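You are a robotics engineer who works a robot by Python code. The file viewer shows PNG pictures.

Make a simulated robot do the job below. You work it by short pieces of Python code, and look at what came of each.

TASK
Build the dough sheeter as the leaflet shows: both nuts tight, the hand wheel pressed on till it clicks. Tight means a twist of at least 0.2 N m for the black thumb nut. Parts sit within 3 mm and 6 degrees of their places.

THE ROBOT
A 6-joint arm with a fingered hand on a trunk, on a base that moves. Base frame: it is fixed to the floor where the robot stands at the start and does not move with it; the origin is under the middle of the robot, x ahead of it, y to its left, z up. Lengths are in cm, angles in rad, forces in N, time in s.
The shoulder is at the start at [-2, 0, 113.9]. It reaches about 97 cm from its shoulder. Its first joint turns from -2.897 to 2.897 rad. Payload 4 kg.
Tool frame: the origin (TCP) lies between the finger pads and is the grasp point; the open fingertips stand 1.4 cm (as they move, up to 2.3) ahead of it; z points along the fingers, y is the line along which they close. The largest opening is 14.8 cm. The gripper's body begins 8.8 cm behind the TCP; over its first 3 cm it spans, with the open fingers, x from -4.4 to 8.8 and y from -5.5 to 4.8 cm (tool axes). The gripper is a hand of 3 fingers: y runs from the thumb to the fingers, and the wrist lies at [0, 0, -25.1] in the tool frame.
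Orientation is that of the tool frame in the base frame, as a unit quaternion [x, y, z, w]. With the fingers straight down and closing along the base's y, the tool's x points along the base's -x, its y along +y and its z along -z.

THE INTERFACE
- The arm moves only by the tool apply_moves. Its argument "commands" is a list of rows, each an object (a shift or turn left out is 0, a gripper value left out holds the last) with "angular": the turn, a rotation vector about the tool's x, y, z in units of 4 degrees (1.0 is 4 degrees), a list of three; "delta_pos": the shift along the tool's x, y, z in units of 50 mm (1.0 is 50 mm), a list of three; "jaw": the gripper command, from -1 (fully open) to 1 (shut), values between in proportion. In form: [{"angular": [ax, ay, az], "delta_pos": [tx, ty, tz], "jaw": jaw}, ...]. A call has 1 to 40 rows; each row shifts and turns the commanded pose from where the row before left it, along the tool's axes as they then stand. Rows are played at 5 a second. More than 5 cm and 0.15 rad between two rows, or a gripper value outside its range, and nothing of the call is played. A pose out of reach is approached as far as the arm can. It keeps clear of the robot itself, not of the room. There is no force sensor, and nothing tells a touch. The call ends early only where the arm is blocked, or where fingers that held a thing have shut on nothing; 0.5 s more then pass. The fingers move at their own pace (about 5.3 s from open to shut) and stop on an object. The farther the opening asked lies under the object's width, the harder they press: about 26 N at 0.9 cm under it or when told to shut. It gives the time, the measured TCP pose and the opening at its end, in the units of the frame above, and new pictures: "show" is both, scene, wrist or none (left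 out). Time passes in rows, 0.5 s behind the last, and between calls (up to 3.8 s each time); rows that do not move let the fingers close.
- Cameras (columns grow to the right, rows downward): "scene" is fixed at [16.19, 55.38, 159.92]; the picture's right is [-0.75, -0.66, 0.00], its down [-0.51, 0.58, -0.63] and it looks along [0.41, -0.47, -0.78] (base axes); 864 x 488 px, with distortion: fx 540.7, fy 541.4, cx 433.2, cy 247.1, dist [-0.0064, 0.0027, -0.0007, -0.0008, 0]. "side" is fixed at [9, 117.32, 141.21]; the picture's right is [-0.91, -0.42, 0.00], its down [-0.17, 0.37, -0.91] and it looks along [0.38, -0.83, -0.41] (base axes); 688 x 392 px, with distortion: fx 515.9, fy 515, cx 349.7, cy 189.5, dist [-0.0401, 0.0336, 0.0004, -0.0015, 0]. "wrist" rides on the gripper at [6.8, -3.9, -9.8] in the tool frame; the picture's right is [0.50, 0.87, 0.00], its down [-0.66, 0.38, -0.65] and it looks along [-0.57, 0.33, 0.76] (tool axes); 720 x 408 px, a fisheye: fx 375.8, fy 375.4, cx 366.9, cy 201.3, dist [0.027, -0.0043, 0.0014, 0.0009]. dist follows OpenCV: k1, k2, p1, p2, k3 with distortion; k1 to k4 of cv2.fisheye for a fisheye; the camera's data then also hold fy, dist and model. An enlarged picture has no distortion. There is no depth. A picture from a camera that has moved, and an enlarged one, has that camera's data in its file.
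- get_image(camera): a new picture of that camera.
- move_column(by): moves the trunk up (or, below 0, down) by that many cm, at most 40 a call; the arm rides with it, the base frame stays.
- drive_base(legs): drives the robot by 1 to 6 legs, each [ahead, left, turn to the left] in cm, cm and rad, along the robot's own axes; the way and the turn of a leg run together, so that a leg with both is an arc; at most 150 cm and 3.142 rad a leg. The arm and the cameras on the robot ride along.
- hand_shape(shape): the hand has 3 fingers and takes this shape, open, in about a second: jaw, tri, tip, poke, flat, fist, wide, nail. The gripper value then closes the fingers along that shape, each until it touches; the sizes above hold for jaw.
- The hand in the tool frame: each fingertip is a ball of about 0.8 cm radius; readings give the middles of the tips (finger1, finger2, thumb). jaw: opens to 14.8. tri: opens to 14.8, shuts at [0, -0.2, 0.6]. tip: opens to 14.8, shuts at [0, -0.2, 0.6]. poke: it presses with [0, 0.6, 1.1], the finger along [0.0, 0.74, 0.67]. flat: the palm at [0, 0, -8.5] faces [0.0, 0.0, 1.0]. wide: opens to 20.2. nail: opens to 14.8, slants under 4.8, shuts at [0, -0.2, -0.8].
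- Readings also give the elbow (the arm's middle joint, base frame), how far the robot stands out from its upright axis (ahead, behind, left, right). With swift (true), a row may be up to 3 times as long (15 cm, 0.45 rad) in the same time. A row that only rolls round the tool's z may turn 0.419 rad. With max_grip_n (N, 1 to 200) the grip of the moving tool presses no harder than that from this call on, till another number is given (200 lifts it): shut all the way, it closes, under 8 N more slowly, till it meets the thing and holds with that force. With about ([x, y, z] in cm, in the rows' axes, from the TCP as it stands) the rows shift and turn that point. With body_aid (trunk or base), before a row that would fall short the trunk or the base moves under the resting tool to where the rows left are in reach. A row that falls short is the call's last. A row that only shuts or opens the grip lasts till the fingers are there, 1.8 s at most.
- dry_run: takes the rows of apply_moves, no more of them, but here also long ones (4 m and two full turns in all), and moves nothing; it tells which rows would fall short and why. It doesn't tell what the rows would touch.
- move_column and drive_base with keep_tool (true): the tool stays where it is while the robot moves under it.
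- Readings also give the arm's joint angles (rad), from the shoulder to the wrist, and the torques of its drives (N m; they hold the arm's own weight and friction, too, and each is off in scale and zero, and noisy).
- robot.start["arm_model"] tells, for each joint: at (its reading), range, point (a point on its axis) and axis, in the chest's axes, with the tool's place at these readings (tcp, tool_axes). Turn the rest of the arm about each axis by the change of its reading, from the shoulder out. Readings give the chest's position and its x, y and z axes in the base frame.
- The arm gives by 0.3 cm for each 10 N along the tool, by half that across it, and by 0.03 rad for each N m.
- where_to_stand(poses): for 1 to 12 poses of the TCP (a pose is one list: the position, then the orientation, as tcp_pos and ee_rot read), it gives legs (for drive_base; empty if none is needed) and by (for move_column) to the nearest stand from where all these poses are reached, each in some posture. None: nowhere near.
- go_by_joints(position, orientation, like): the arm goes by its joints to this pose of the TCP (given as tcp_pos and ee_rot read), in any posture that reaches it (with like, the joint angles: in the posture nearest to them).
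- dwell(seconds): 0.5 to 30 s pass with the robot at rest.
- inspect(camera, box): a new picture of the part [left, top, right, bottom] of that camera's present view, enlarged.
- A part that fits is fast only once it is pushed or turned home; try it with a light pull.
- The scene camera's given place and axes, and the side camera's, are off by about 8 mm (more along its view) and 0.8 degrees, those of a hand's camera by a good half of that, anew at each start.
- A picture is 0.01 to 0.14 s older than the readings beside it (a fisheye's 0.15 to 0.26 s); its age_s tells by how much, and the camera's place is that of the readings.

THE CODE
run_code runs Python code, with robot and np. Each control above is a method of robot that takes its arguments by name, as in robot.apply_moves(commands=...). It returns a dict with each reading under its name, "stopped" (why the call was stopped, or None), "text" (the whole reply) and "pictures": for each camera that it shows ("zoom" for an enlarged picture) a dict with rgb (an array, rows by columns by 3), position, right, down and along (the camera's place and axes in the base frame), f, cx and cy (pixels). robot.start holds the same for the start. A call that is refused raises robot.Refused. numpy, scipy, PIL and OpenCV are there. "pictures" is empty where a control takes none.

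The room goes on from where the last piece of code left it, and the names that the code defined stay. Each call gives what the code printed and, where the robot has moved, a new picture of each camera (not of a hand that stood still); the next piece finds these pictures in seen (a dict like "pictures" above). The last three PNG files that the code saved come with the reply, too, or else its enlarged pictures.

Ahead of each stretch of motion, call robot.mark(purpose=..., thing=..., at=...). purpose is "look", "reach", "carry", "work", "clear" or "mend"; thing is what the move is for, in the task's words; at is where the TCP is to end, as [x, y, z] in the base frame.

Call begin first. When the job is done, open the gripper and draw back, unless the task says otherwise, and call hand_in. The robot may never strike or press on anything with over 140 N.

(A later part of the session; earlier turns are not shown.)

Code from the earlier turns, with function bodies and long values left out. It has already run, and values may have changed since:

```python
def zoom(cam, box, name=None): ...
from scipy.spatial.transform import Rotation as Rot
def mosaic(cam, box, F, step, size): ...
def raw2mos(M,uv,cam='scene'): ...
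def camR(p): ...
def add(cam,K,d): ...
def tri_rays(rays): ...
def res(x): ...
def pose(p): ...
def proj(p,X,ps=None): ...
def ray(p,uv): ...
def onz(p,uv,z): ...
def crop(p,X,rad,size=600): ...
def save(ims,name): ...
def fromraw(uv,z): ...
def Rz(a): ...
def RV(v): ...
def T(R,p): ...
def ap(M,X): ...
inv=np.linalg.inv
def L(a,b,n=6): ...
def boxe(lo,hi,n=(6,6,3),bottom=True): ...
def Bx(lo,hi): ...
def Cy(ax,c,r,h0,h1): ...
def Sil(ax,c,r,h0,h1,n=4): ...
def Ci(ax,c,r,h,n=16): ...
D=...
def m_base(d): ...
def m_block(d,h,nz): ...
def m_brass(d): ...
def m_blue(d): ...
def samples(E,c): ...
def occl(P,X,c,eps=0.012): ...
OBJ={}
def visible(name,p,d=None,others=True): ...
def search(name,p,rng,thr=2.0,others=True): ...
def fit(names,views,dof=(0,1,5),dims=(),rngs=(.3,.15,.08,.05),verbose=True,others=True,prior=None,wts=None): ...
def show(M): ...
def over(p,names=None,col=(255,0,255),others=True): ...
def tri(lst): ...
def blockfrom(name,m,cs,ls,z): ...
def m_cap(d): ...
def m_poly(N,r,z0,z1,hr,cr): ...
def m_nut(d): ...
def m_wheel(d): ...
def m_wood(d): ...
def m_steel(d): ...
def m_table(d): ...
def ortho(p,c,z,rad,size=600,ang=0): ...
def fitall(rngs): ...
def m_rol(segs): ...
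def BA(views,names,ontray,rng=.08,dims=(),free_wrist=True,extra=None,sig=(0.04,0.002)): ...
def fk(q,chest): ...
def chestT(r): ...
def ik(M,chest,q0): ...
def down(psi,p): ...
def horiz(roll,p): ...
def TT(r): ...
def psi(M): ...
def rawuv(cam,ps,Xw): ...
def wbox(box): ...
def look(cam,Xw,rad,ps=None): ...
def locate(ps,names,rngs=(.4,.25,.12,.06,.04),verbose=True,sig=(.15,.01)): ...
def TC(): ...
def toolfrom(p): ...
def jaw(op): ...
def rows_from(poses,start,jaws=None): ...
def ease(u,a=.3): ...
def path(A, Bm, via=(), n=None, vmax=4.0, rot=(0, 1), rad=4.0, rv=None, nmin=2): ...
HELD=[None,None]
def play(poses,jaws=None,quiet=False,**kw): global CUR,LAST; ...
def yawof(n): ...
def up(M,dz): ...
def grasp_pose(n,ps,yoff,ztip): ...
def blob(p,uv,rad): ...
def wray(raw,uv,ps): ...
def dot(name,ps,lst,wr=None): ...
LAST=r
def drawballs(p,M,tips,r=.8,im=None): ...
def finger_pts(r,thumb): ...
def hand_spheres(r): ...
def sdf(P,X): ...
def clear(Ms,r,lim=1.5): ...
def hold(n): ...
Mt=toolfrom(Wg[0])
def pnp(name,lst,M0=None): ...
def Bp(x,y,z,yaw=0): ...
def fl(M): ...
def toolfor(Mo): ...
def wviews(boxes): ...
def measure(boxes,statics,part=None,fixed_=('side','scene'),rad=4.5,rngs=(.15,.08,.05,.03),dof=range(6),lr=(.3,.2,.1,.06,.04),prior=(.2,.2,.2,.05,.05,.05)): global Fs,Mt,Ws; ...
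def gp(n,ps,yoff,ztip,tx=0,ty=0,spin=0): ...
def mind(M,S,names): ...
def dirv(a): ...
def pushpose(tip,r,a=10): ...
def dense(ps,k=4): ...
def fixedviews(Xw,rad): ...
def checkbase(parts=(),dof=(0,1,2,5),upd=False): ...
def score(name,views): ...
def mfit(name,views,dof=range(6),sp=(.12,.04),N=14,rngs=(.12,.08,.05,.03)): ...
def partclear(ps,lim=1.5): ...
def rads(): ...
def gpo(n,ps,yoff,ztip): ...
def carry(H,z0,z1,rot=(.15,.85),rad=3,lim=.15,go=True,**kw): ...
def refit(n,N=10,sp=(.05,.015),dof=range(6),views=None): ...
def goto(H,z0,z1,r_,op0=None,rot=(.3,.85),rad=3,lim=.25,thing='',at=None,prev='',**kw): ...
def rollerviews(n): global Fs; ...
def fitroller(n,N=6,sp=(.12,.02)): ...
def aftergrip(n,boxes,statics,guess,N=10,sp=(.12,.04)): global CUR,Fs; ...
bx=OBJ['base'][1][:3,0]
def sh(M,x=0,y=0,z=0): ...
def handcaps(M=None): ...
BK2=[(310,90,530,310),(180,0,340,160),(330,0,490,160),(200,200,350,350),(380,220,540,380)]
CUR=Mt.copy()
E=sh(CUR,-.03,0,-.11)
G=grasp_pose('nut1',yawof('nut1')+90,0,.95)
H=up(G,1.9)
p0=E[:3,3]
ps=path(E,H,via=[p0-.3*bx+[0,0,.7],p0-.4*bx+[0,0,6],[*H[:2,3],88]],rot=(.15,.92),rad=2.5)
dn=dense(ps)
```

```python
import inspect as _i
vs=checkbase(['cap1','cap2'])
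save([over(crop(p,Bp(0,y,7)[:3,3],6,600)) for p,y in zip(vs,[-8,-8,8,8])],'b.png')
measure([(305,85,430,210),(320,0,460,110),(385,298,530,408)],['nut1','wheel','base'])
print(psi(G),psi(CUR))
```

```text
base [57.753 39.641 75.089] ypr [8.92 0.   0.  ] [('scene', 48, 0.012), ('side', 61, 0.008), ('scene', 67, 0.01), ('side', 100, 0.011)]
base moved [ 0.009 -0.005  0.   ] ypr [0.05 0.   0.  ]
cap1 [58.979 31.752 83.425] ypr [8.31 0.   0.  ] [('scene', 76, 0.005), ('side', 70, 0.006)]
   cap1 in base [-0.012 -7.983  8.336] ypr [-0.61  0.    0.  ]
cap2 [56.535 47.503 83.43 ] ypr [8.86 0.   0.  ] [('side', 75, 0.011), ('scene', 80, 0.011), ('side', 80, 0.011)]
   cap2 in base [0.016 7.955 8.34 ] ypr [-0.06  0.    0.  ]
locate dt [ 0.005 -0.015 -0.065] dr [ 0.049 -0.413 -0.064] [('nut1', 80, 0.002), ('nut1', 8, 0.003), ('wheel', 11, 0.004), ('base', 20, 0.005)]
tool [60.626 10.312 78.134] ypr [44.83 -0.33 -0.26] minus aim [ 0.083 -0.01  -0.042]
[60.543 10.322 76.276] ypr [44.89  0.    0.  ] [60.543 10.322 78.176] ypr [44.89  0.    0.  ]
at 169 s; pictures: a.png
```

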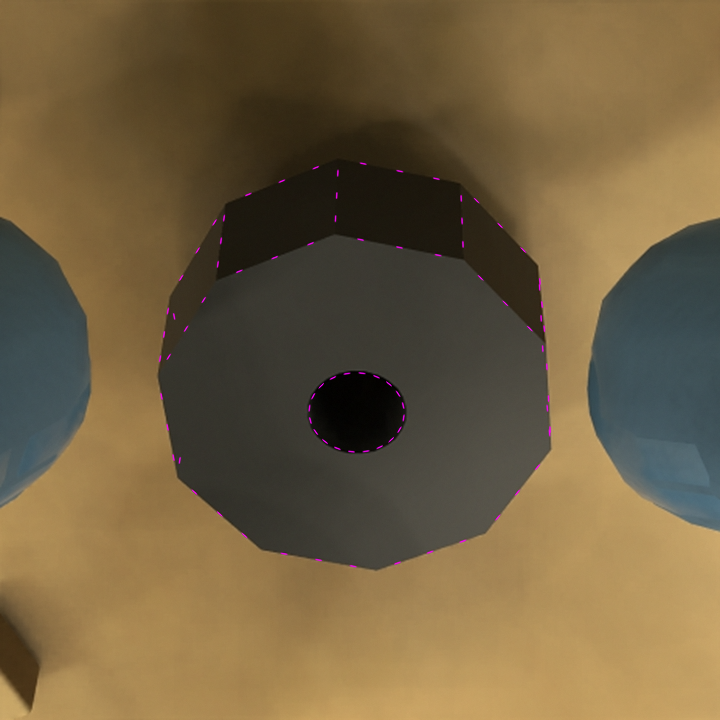

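View b.png

```text
The path b.png is not an absolute path, it should start with `/`. Maybe you meant /b.png?
```

```python
save([over(crop(p,Bp(0,y,7)[:3,3],6,500)) for p,y in zip(vs,[-8,-8,8,8])],'a.png')
import os;print(os.getcwd())
print(D)
```

```text
/workdir/runs/start0
{'bx': np.float64(8.462603910215734), 'by': np.float64(9.962032699794037), 'sy': 8, 'sw': 3.59, 'st': np.float64(0.5907385369709673), 'slot': np.float64(1.1539636585971458), 'sh': np.float64(8.293101403350594), 'sb': np.float64(1.904314584595826), 'px': 2.4, 'pr': np.float64(0.29989848003254915), 'tx': -5.2, 'ty': 4, 'tr': np.float64(0.4003630599222991), 'kw': np.float64(1.582044554063158), 'kt': np.float64(0.9359734212342209), 'kg': np.float64(0.6558341857800859), 'kc': np.float64(1.086826879629663), 'kn': np.float64(0.5467377833593154), 'bh': np.float64(2.3508260546140005), 'bn': np.float64(1.1908722079927314), 'uh': np.float64(3.863815612289414), 'un': np.float64(2.6516006582743947), 'cl': np.float64(3.5696925038231497), 'cw': np.float64(0.8861105167086992), 'ch': np.float64(0.9707980591653855), 'chr': np.float64(0.37630886478326747), 'cp': 2.4, 'nr': np.float64(1.3522668542170324), 'nh': np.float64(1.488154658873092), 'nb': np.float64(0.4807636023584698), 'nhr': np.float64(0.3181499911363089), 'ncr': np.float64(0.7226603091496158), 'wr': np.float64(2.793634524928267), 'wh': np.float64(1.687612522939056), 'wb': np.float64(0.4806022419237799), 'whr': np.float64(0.42048160158728165), 'r1': np.float64(1.7981805675641536), 'l1': np.float64(6.865960795047176), 'a1': np.float64(0.4895811733042702), 'e1': np.float64(9.170643556665878), 'r2': np.float64(1.7931155317046605), 'l2': np.float64(6.900901111638532), 'e2': np.float64(9.175181132466895), 'e3': np.float64(9.642084877160602), 'e4': np.float64(11.132916341508617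), 'a2': np.float64(0.4040915410070637), 'Tl': np.float64(6.21066304431486), 'Tw': np.float64(2.7894434506095767), 'Th': np.float64(5.086993054215208), 'Tt': np.float64(0.4090927942450063), 'Tr': np.float64(0.8987641545024319), 'Tx': 0, 'Ty': 4}
at 169 s; pictures: a.png
```

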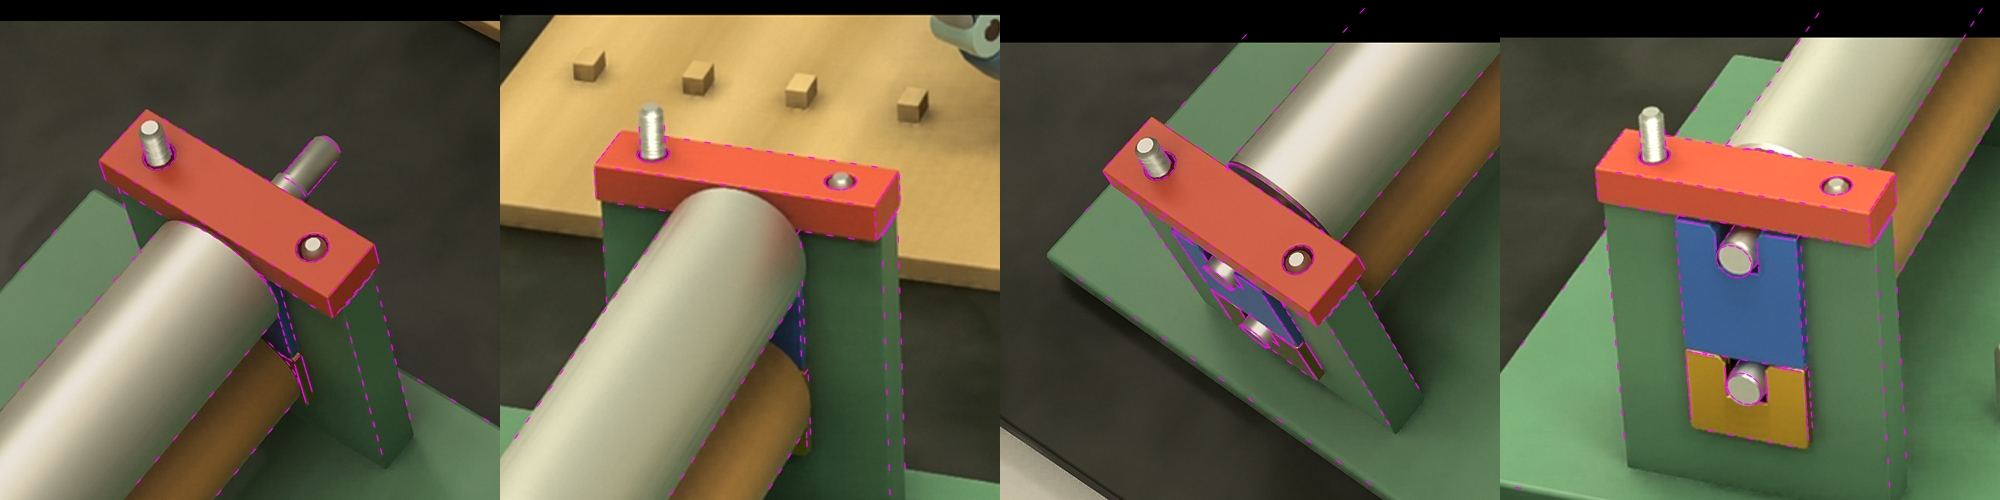

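```python
CUR=T(CUR[:3,:3],Mt[:3,3]*.7+CUR[:3,3]*.3)
play(path(CUR,G,n=4),jaw(3.2),quiet=True)
play([G]*4,[jaw(3.2),1,1,1],max_grip_n=8)
aftergrip('nut1',[(300,140,440,280),(320,0,470,130),(385,298,530,408)],['wheel','base','nut2'],inv(G)@OBJ['nut1'][1])
print(show(HELD[1]))
```

```text
t 171.5 aim [60.543 10.322 76.276] ypr [44.89  0.    0.  ] | read [60.56 10.15 76.24] ypr [44.67 -0.11 -0.04]
   open 2.43 [[1.57, 0.87, 0.51], [-1.6, 0.88, 0.45], [-0.01, -1.8, 0.61]] 
   q [-0.005, 0.843, 0.0, 1.82, 0.005, 0.36, -2.353] tau [0.37, -20.49, 0.28, -4.57, 0.06, -0.04, 0.0]
locate dt [-0.141  0.047 -0.091] dr [-0.095 -0.302 -0.13 ] [('wheel', 10, 0.001), ('base', 11, 0.001)]
tool [60.47  10.348 76.184] ypr [44.76 -0.15 -0.28] minus aim [-0.073  0.026 -0.092]
scores [0.78 0.78 0.78 0.78 0.78 0.78]
nut1 [60.396 10.36  74.811] ypr [-45.14   0.53   0.72] [('wrist', 47, 0.006), ('scene', 52, 0.006), ('side', 58, 0.006)]
[[-0.817 -1.513  0.866]
 [-0.823  1.657  0.894]
 [ 1.856  0.062  0.788]]
[0.047 0.067 1.372] ypr [ -90.1    -0.81 -179.42]
at 172 s; pictures: scene, wrist, side, a.png
```

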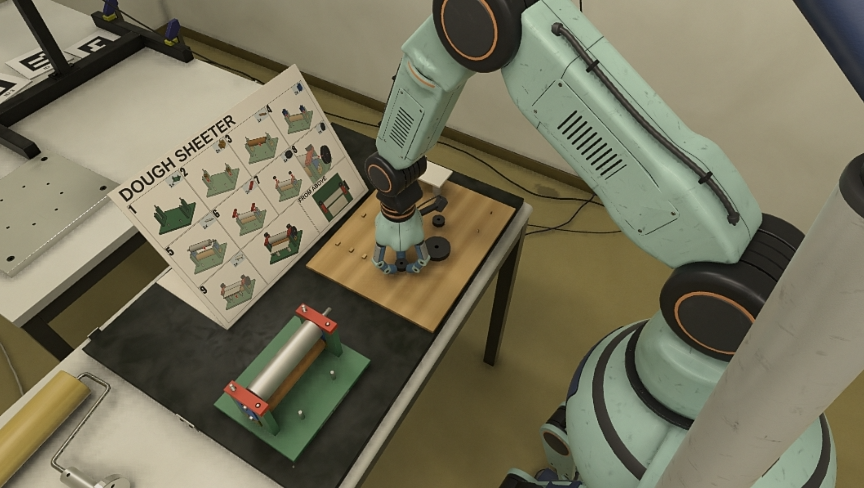

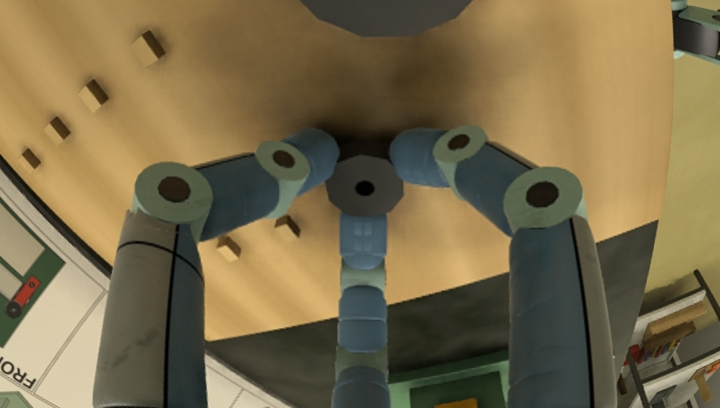

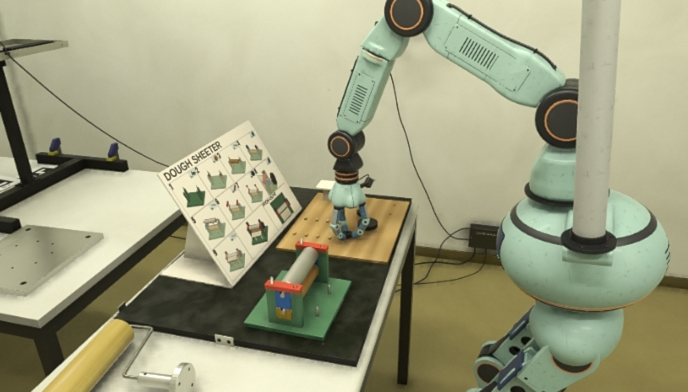

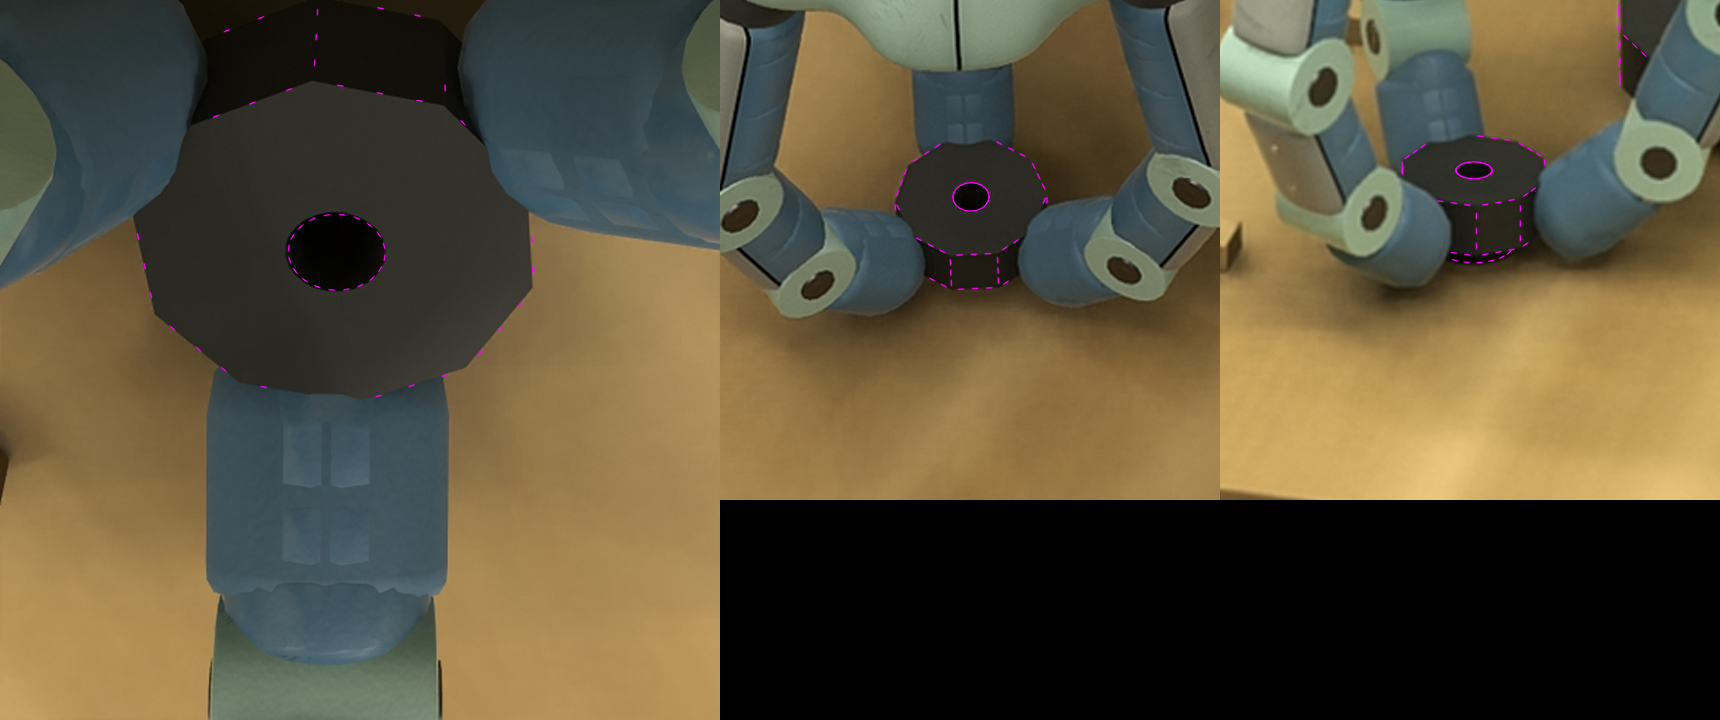

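```python
S1=Bp(2.4,-8,0)[:3,3]
def nutpose(S,ps,zb):
    M=down(ps,[0,0,0]);off=M[:3,:3]@HELD[1][:3,3];M[:3,3]=S+[0,0,zb]-off;return M
H=nutpose(S1,100,11.2)
print(ik(H,chestT(LAST),LAST['joint angles']))
robot.mark(purpose='carry',thing='black thumb nut',at=fl(nutpose(S1,100,10.2)))
carry(H,H[2,3]+1.5,H[2,3]+2.0,rad=4)
save([over(zoom('wrist',[0,0,720,408]))],'a.png') if False else None
```

```text
(array([-0.423,  0.692,  0.   ,  1.659, -0.076,  0.684, -2.837]), np.float64(9.907940932476119e-14))
13 hand {'base': (1.23, 'f1')} part {'base': (0.81, 47, 48)}
t 174.6 aim [61.407 32.168 87.661] ypr [100.   0.   0.] | read [61.39 31.94 87.84] ypr [99.82 -0.1   0.24]
   open 2.44 [[1.64, 0.98, 0.52], [-1.6, 0.88, 0.45], [-0.01, -1.8, 0.61]] 
   q [-0.419, 0.695, 0.0, 1.655, -0.07, 0.688, -2.845] tau [-0.51, -20.99, -0.04, -6.29, 0.13, -0.11, -0.01]
at 175 s; pictures: scene, wrist, side
```

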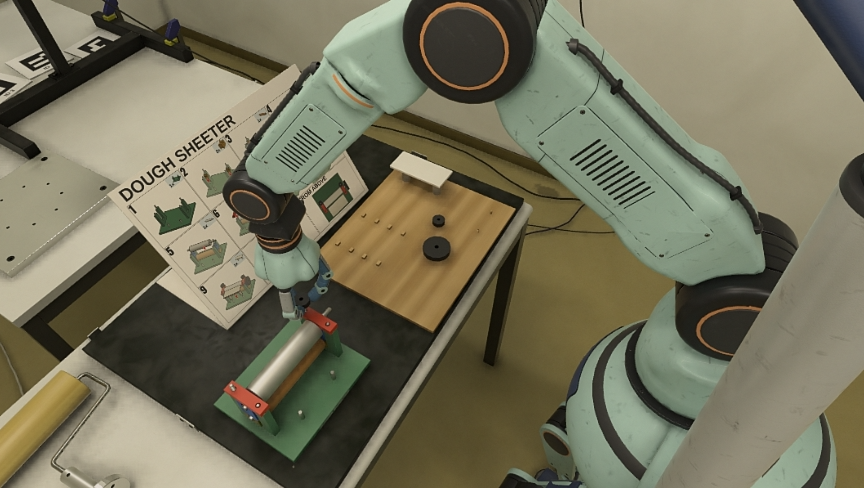

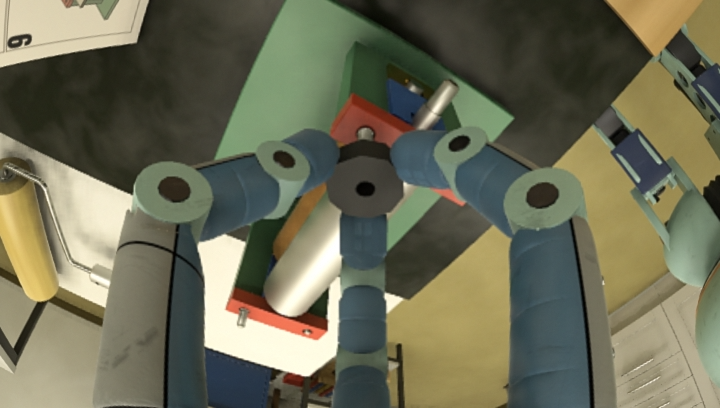

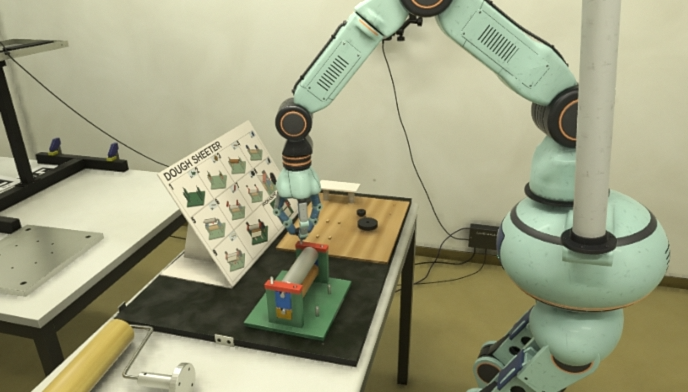

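```python
measure([(300,90,435,225),(270,0,520,140),(215,230,345,360)],['base','cap1','cap2','steel'],'nut1',dof=(0,1,2,3,4,5))
refit('nut1');print(show(HELD[1]))
```

```text
locate dt [-0.036 -0.035  0.025] dr [ 0.222  0.205 -0.058] [('base', 13, 0.005), ('cap1', 33, 0.012), ('steel', 14, 0.009), ('base', 47, 0.007), ('cap1', 33, 0.019), ('steel', 44, 0.034), ('base', 30, 0.005), ('cap2', 71, 0.006), ('steel', 7, 0.014)]
tool [61.342 32.176 87.728] ypr [99.94 -0.25  0.16] minus aim [-0.065  0.007  0.066]
nut1 [61.266 32.134 86.353] ypr [9.83 0.64 0.63] [('wrist', 54, 0.007), ('wrist', 37, 0.005), ('side', 17, 0.008), ('scene', 43, 0.008)]
in base frame [ 2.322 -7.964 11.264] ypr [0.95 0.64 0.63]
slip [-0.011  0.013 -0.003] ypr [-0.21 -0.34 -0.19]
scores [0.78 0.78 0.78 0.78 0.78 0.78]
nut1 [61.264 32.125 86.355] ypr [10.05  0.63  0.46] [('wrist', 54, 0.006), ('side', 18, 0.006), ('scene', 43, 0.005)]
in base [ 2.318 -7.973 11.266] ypr [1.17 0.63 0.46]
[0.043 0.082 1.372] ypr [ -90.1    -0.47 -179.8 ]
at 175 s; pictures: a.png
```

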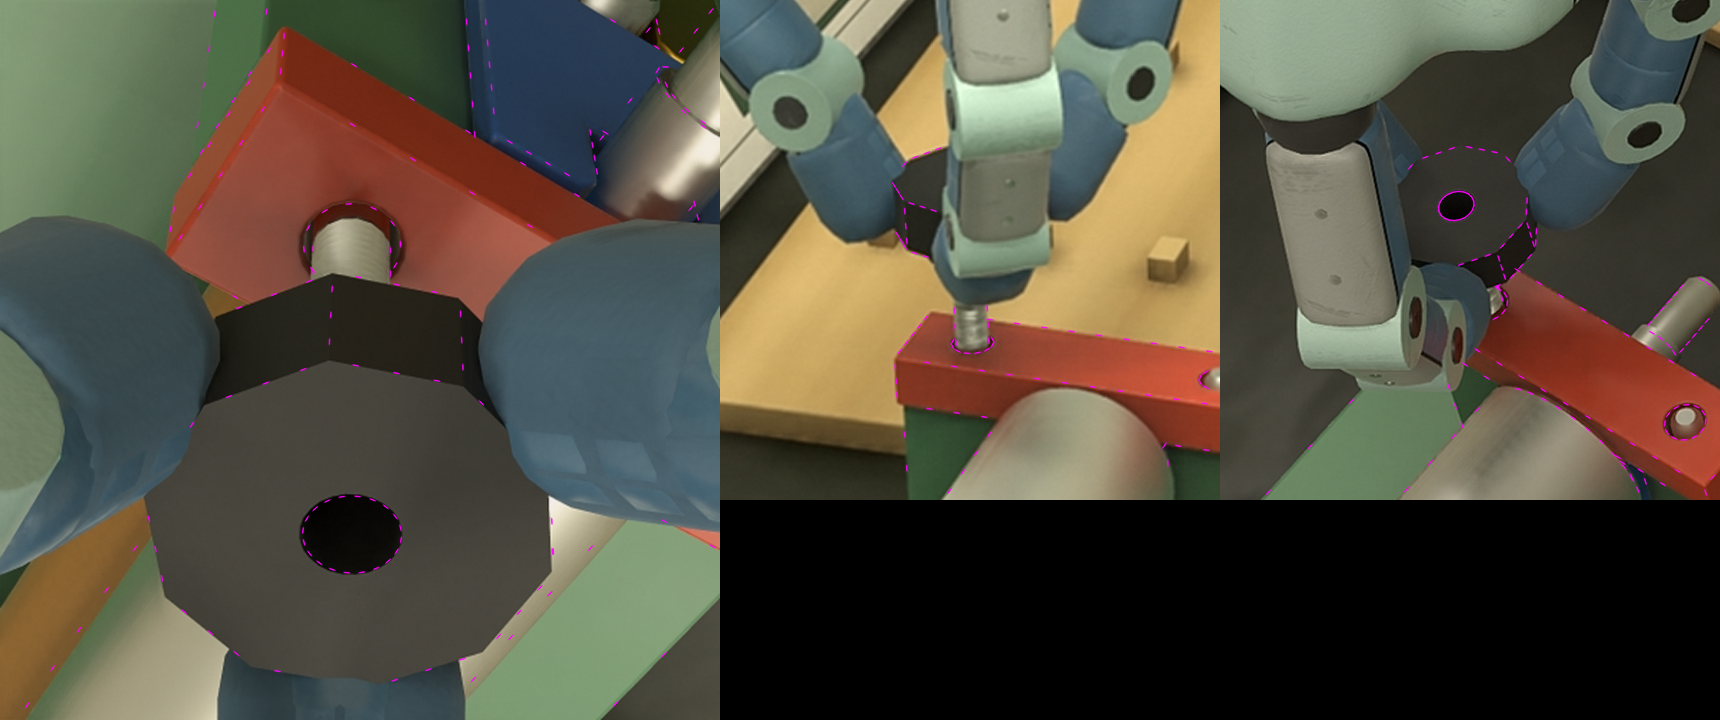

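```python
CUR=Mt.copy()
A=nutpose(S1,100,10.7);Bq=nutpose(S1,100,10.15)
play(path(CUR,A,n=3)+path(A,Bq,n=4)+[Bq,Bq])
BX1=[(300,90,435,225),(270,0,520,140),(215,230,345,360)]
measure(BX1,['base','cap1','cap2','steel'],'nut1')
```

```text
t 176.5 aim [61.422 32.167 86.611] ypr [100.   0.   0.] | read [61.72 31.89 87.09] ypr [99.82 -0.1   0.24]
   open 2.5 [[1.67, 0.85, 0.48], [-1.69, 0.96, 0.47], [-0.01, -1.8, 0.61]] 
   q [-0.414, 0.714, 0.0, 1.646, -0.068, 0.679, -2.848] tau [-0.24, -17.2, -0.04, -4.85, 0.05, -0.09, 0.06]
locate dt [ 0.04  -0.004  0.09 ] dr [-0.003 -0.141 -0.215] [('base', 12, 0.008), ('cap1', 16, 0.023), ('steel', 13, 0.011), ('base', 43, 0.013), ('cap1', 15, 0.021), ('steel', 38, 0.017), ('base', 32, 0.007), ('cap2', 33, 0.031), ('steel', 17, 0.005)]
tool [61.509 32.18  86.689] ypr [99.79  0.03 -0.14] minus aim [0.087 0.013 0.078]
nut1 [61.403 32.137 85.41 ] ypr [11.03  1.36  2.16] [('wrist', 59, 0.004), ('wrist', 38, 0.003), ('side', 6, 0.052), ('scene', 15, 0.054)]
in base frame [ 2.457 -7.982 10.321] ypr [2.15 1.36 2.16]
slip [-0.034  0.019  0.093] ypr [1.14 1.03 1.98]
at 177 s; pictures: scene, wrist, side, a.png
```

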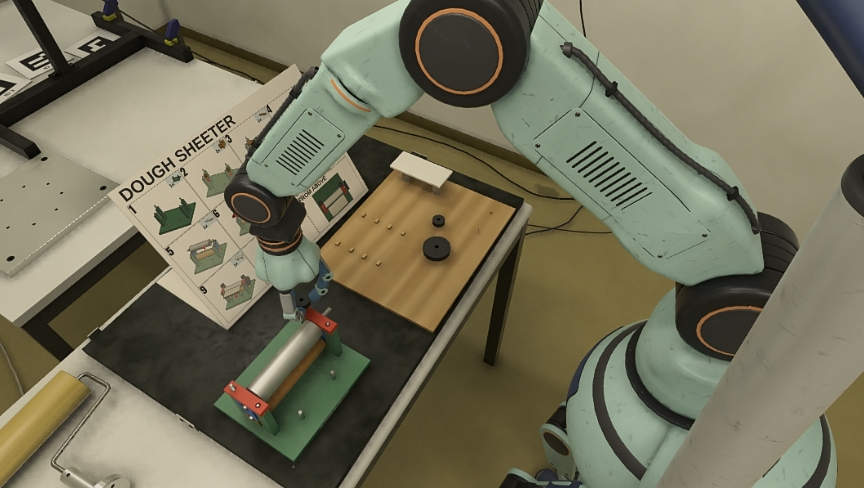

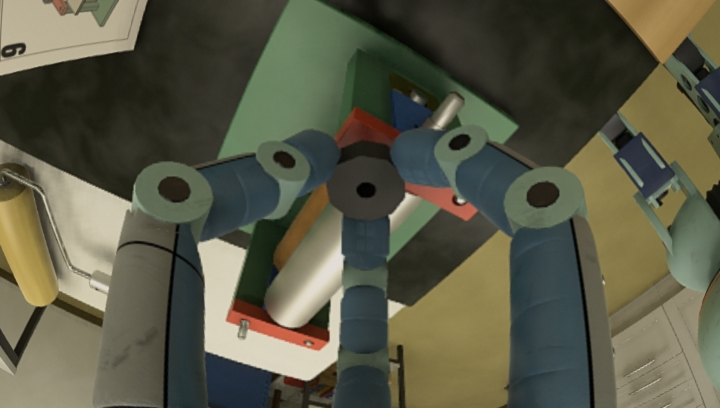

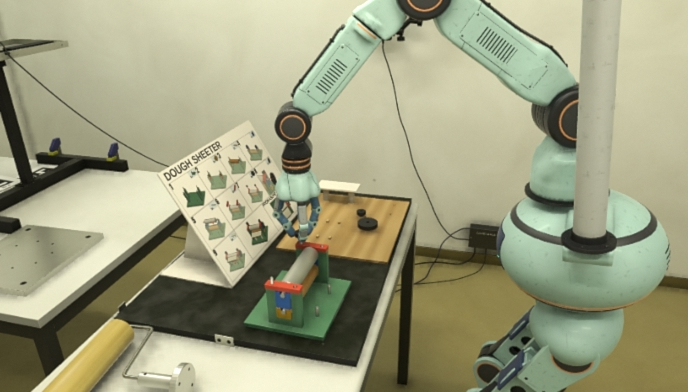

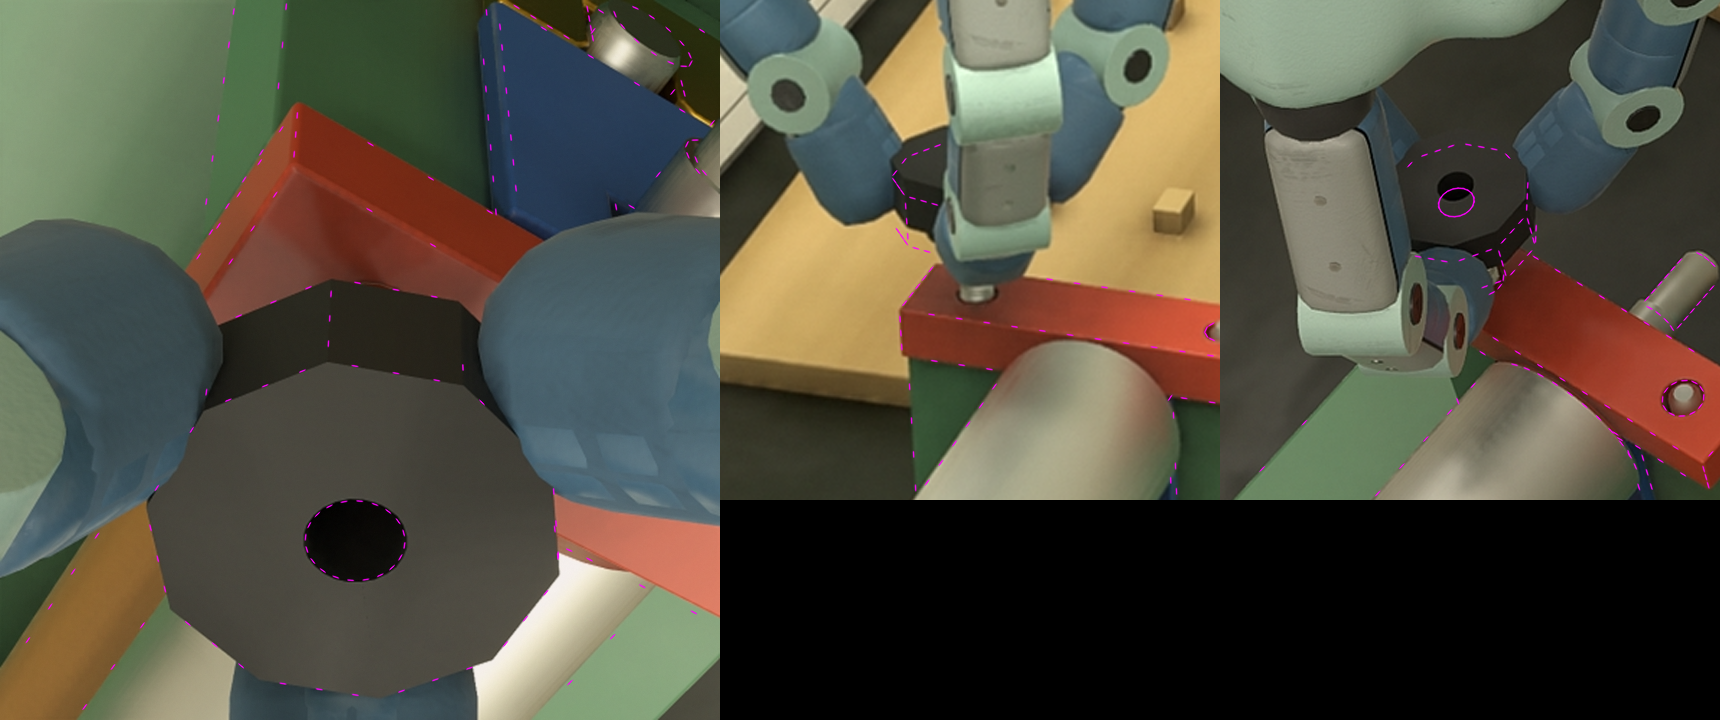

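```python
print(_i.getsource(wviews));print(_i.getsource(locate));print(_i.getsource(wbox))
AIM=CUR.copy();H0=T(Rot.from_euler('ZYX',[-90.1,-.47,-179.8],degrees=True).as_matrix(),[.043,.082,1.3])
CUR=T(AIM[:3,:3],[61.62,32.14,86.98]);HELD[1]=H0.copy()
measure(BX1,['base','cap1','cap2'],'nut1',rngs=(.2,.15,.08,.05,.03));refit('nut1',sp=(.1,.03));print(show(HELD[1]))
CUR=AIM
```

```text
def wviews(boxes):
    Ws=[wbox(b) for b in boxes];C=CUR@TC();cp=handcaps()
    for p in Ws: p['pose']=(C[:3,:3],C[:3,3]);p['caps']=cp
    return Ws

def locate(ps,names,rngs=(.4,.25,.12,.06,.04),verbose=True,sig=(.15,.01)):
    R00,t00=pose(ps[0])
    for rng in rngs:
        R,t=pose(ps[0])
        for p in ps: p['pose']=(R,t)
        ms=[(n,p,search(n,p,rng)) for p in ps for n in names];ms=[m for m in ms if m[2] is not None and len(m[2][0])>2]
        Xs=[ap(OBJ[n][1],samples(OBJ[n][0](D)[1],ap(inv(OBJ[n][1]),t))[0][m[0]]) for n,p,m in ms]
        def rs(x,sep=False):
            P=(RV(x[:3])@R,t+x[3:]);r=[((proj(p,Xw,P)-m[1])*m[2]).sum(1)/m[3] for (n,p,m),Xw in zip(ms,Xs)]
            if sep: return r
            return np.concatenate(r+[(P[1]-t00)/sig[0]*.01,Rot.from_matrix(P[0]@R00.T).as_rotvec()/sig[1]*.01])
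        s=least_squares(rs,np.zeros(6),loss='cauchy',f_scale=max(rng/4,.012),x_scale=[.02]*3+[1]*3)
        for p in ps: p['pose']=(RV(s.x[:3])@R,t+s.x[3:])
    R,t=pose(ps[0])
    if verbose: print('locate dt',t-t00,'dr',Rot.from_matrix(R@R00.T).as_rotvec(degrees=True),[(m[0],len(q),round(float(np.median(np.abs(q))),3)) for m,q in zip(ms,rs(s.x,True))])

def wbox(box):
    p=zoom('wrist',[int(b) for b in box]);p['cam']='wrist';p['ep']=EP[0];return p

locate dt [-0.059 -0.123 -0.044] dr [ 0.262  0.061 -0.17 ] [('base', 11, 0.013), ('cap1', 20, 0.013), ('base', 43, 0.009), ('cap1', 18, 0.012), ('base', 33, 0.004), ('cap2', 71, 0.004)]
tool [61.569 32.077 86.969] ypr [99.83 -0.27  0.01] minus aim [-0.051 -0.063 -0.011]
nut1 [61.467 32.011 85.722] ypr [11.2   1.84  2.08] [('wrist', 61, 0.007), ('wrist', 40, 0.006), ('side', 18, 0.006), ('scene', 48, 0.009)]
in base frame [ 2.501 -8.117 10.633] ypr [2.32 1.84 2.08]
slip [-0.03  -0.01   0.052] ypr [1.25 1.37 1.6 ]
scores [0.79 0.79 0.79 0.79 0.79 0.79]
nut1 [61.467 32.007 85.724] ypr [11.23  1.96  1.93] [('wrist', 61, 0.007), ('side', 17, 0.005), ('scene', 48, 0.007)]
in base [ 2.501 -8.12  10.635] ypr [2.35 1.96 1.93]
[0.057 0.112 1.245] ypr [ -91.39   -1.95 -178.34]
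at 177 s; pictures: a.png
```

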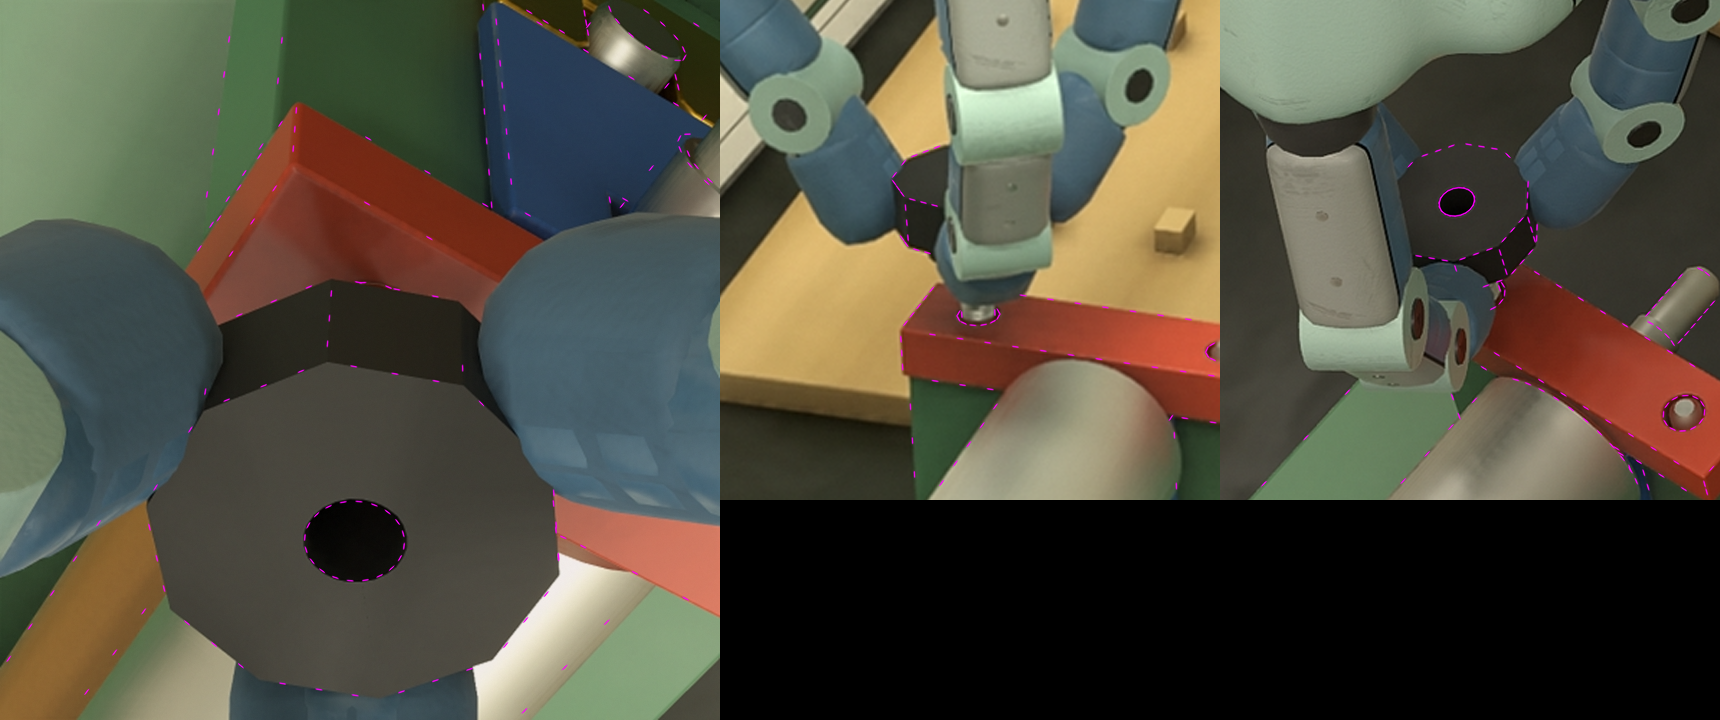

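```python
from PIL import Image,ImageDraw
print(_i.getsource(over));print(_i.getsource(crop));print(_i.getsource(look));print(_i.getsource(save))
X=Bp(2.4,8,10.2)[:3,3];ims=[]
for c in ('side','scene'):
    p=crop(look(c,X,4),X,1.3,600);im=Image.fromarray(p['rgb'].copy());d=ImageDraw.Draw(im)
    for z,r,col in [(10.65,.2,'red'),(10.47,.3,'blue')]:
        a=np.linspace(0,2*np.pi,24);uv=proj(p,ap(OBJ['base'][1],np.c_[2.4+r*np.cos(a),8+r*np.sin(a),z+0*a]))
        for u in uv: d.ellipse([u[0]-1.5,u[1]-1.5,u[0]+1.5,u[1]+1.5],fill=col)
    ims.append(im)
save(ims,'a.png')
```

```text
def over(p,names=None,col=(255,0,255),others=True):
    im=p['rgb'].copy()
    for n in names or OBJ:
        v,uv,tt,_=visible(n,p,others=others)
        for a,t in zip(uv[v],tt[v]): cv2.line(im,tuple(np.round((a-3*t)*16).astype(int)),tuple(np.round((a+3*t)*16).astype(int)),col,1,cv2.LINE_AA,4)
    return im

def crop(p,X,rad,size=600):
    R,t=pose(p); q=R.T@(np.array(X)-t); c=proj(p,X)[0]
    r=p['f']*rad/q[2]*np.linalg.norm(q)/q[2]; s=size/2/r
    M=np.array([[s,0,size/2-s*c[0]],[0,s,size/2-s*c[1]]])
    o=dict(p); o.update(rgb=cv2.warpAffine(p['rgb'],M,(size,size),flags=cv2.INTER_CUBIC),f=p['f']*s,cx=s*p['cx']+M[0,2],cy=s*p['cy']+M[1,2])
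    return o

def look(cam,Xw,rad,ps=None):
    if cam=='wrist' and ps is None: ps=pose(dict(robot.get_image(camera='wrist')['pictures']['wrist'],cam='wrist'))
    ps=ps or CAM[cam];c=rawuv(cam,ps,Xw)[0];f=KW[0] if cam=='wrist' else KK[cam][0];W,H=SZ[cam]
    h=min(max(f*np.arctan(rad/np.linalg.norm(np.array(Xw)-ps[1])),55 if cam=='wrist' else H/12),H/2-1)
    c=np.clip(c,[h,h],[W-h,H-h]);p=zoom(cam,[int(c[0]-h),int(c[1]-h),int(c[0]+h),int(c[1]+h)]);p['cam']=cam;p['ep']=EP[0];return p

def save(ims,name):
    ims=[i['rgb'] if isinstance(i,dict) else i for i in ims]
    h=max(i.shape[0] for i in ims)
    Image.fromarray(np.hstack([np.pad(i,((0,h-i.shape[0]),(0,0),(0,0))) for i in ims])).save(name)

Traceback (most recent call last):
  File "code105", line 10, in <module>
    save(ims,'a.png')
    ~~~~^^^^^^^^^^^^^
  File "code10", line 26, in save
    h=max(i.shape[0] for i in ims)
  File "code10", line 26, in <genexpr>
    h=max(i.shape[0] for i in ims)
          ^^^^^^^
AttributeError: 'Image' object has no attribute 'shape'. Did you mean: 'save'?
at 177 s; pictures: 683_zoom.png, 684_zoom.png
```

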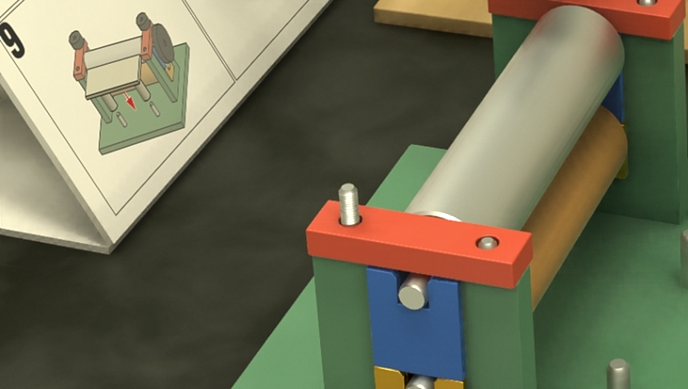

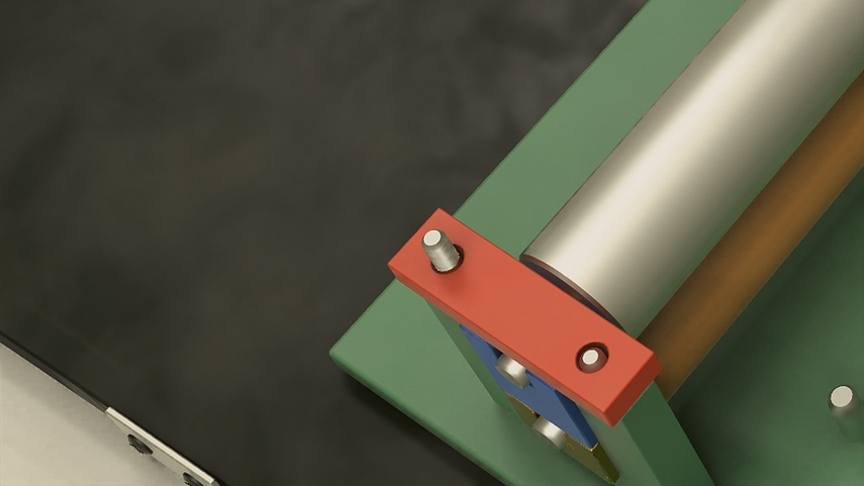

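```python
save([np.array(i) for i in ims],'a.png')
```

```text
at 177 s; pictures: a.png
```

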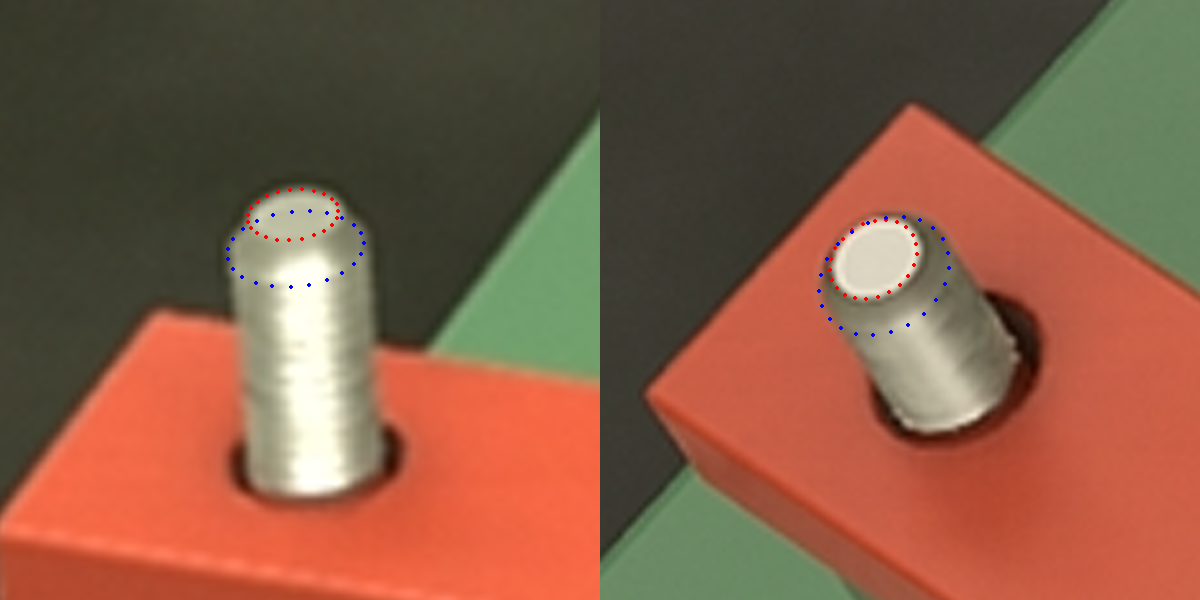

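```python
A=sh(CUR,-.05,.06,.28);Bq=sh(CUR,-.10,.12,.22)
play([A,Bq,Bq,Bq])
def remeasure(boxes,statics,n,sp=(.1,.03),N=10):
    global CUR,OFF
    AIM=CUR.copy();CUR=T(TT(LAST)[:3,:3],TT(LAST)[:3,3]+OFF)
    measure(boxes,statics,n,rngs=(.2,.15,.08,.05,.03));refit(n,sp=sp,N=N)
    if HELD[0]==n: print('held',show(HELD[1]))
    CUR=AIM;OFF=Mt[:3,3]-TT(LAST)[:3,3];print('tool-aim',Mt[:3,3]-CUR[:3,3],'OFF',OFF)
OFF=np.array([-.1,.21,-.11])
remeasure(BX1,['base','cap1','cap2'],'nut1')
```

```text
t 177.4 aim [61.305 32.27  86.831] ypr [100.   0.   0.] | read [61.55 31.91 86.76] ypr [99.82 -0.1   0.24]
   open 2.41 [[1.65, 1.0, 0.5], [-1.69, 0.96, 0.47], [-0.01, -1.8, 0.61]] 
   q [-0.417, 0.71, 0.0, 1.653, -0.07, 0.674, -2.845] tau [-0.93, -20.51, -0.18, -6.12, 0.14, -0.01, 0.05]
locate dt [-0.133  0.008  0.199] dr [ 0.176 -0.138  0.043] [('base', 11, 0.013), ('cap1', 24, 0.012), ('base', 42, 0.008), ('cap1', 23, 0.014), ('base', 32, 0.004), ('cap2', 71, 0.005)]
tool [61.335 32.155 86.856] ypr [99.86 -0.25  0.07] minus aim [-0.115  0.035  0.206]
nut1 [61.259 32.094 85.491] ypr [ 9.4  -0.34 -0.5 ] [('wrist', 55, 0.007), ('wrist', 39, 0.006), ('side', 18, 0.01), ('scene', 40, 0.01)]
in base frame [ 2.309 -8.003 10.402] ypr [ 0.52 -0.34 -0.5 ]
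slip [ 0.032 -0.    -0.12 ] ypr [-1.78 -2.41 -2.35]
scores [0.72 0.72 0.72 0.72 0.72 0.72]
nut1 [61.26  32.094 85.49 ] ypr [ 9.67 -0.17 -0.63] [('wrist', 56, 0.007), ('side', 18, 0.007), ('scene', 41, 0.01)]
in base [ 2.31  -8.002 10.401] ypr [ 0.79 -0.17 -0.63]
held [0.052 0.083 1.366] ypr [-89.81   0.24 179.12]
tool-aim [ 0.031 -0.116  0.025] OFF [-0.215  0.245  0.096]
at 177 s; pictures: scene, wrist, side, a.png
```

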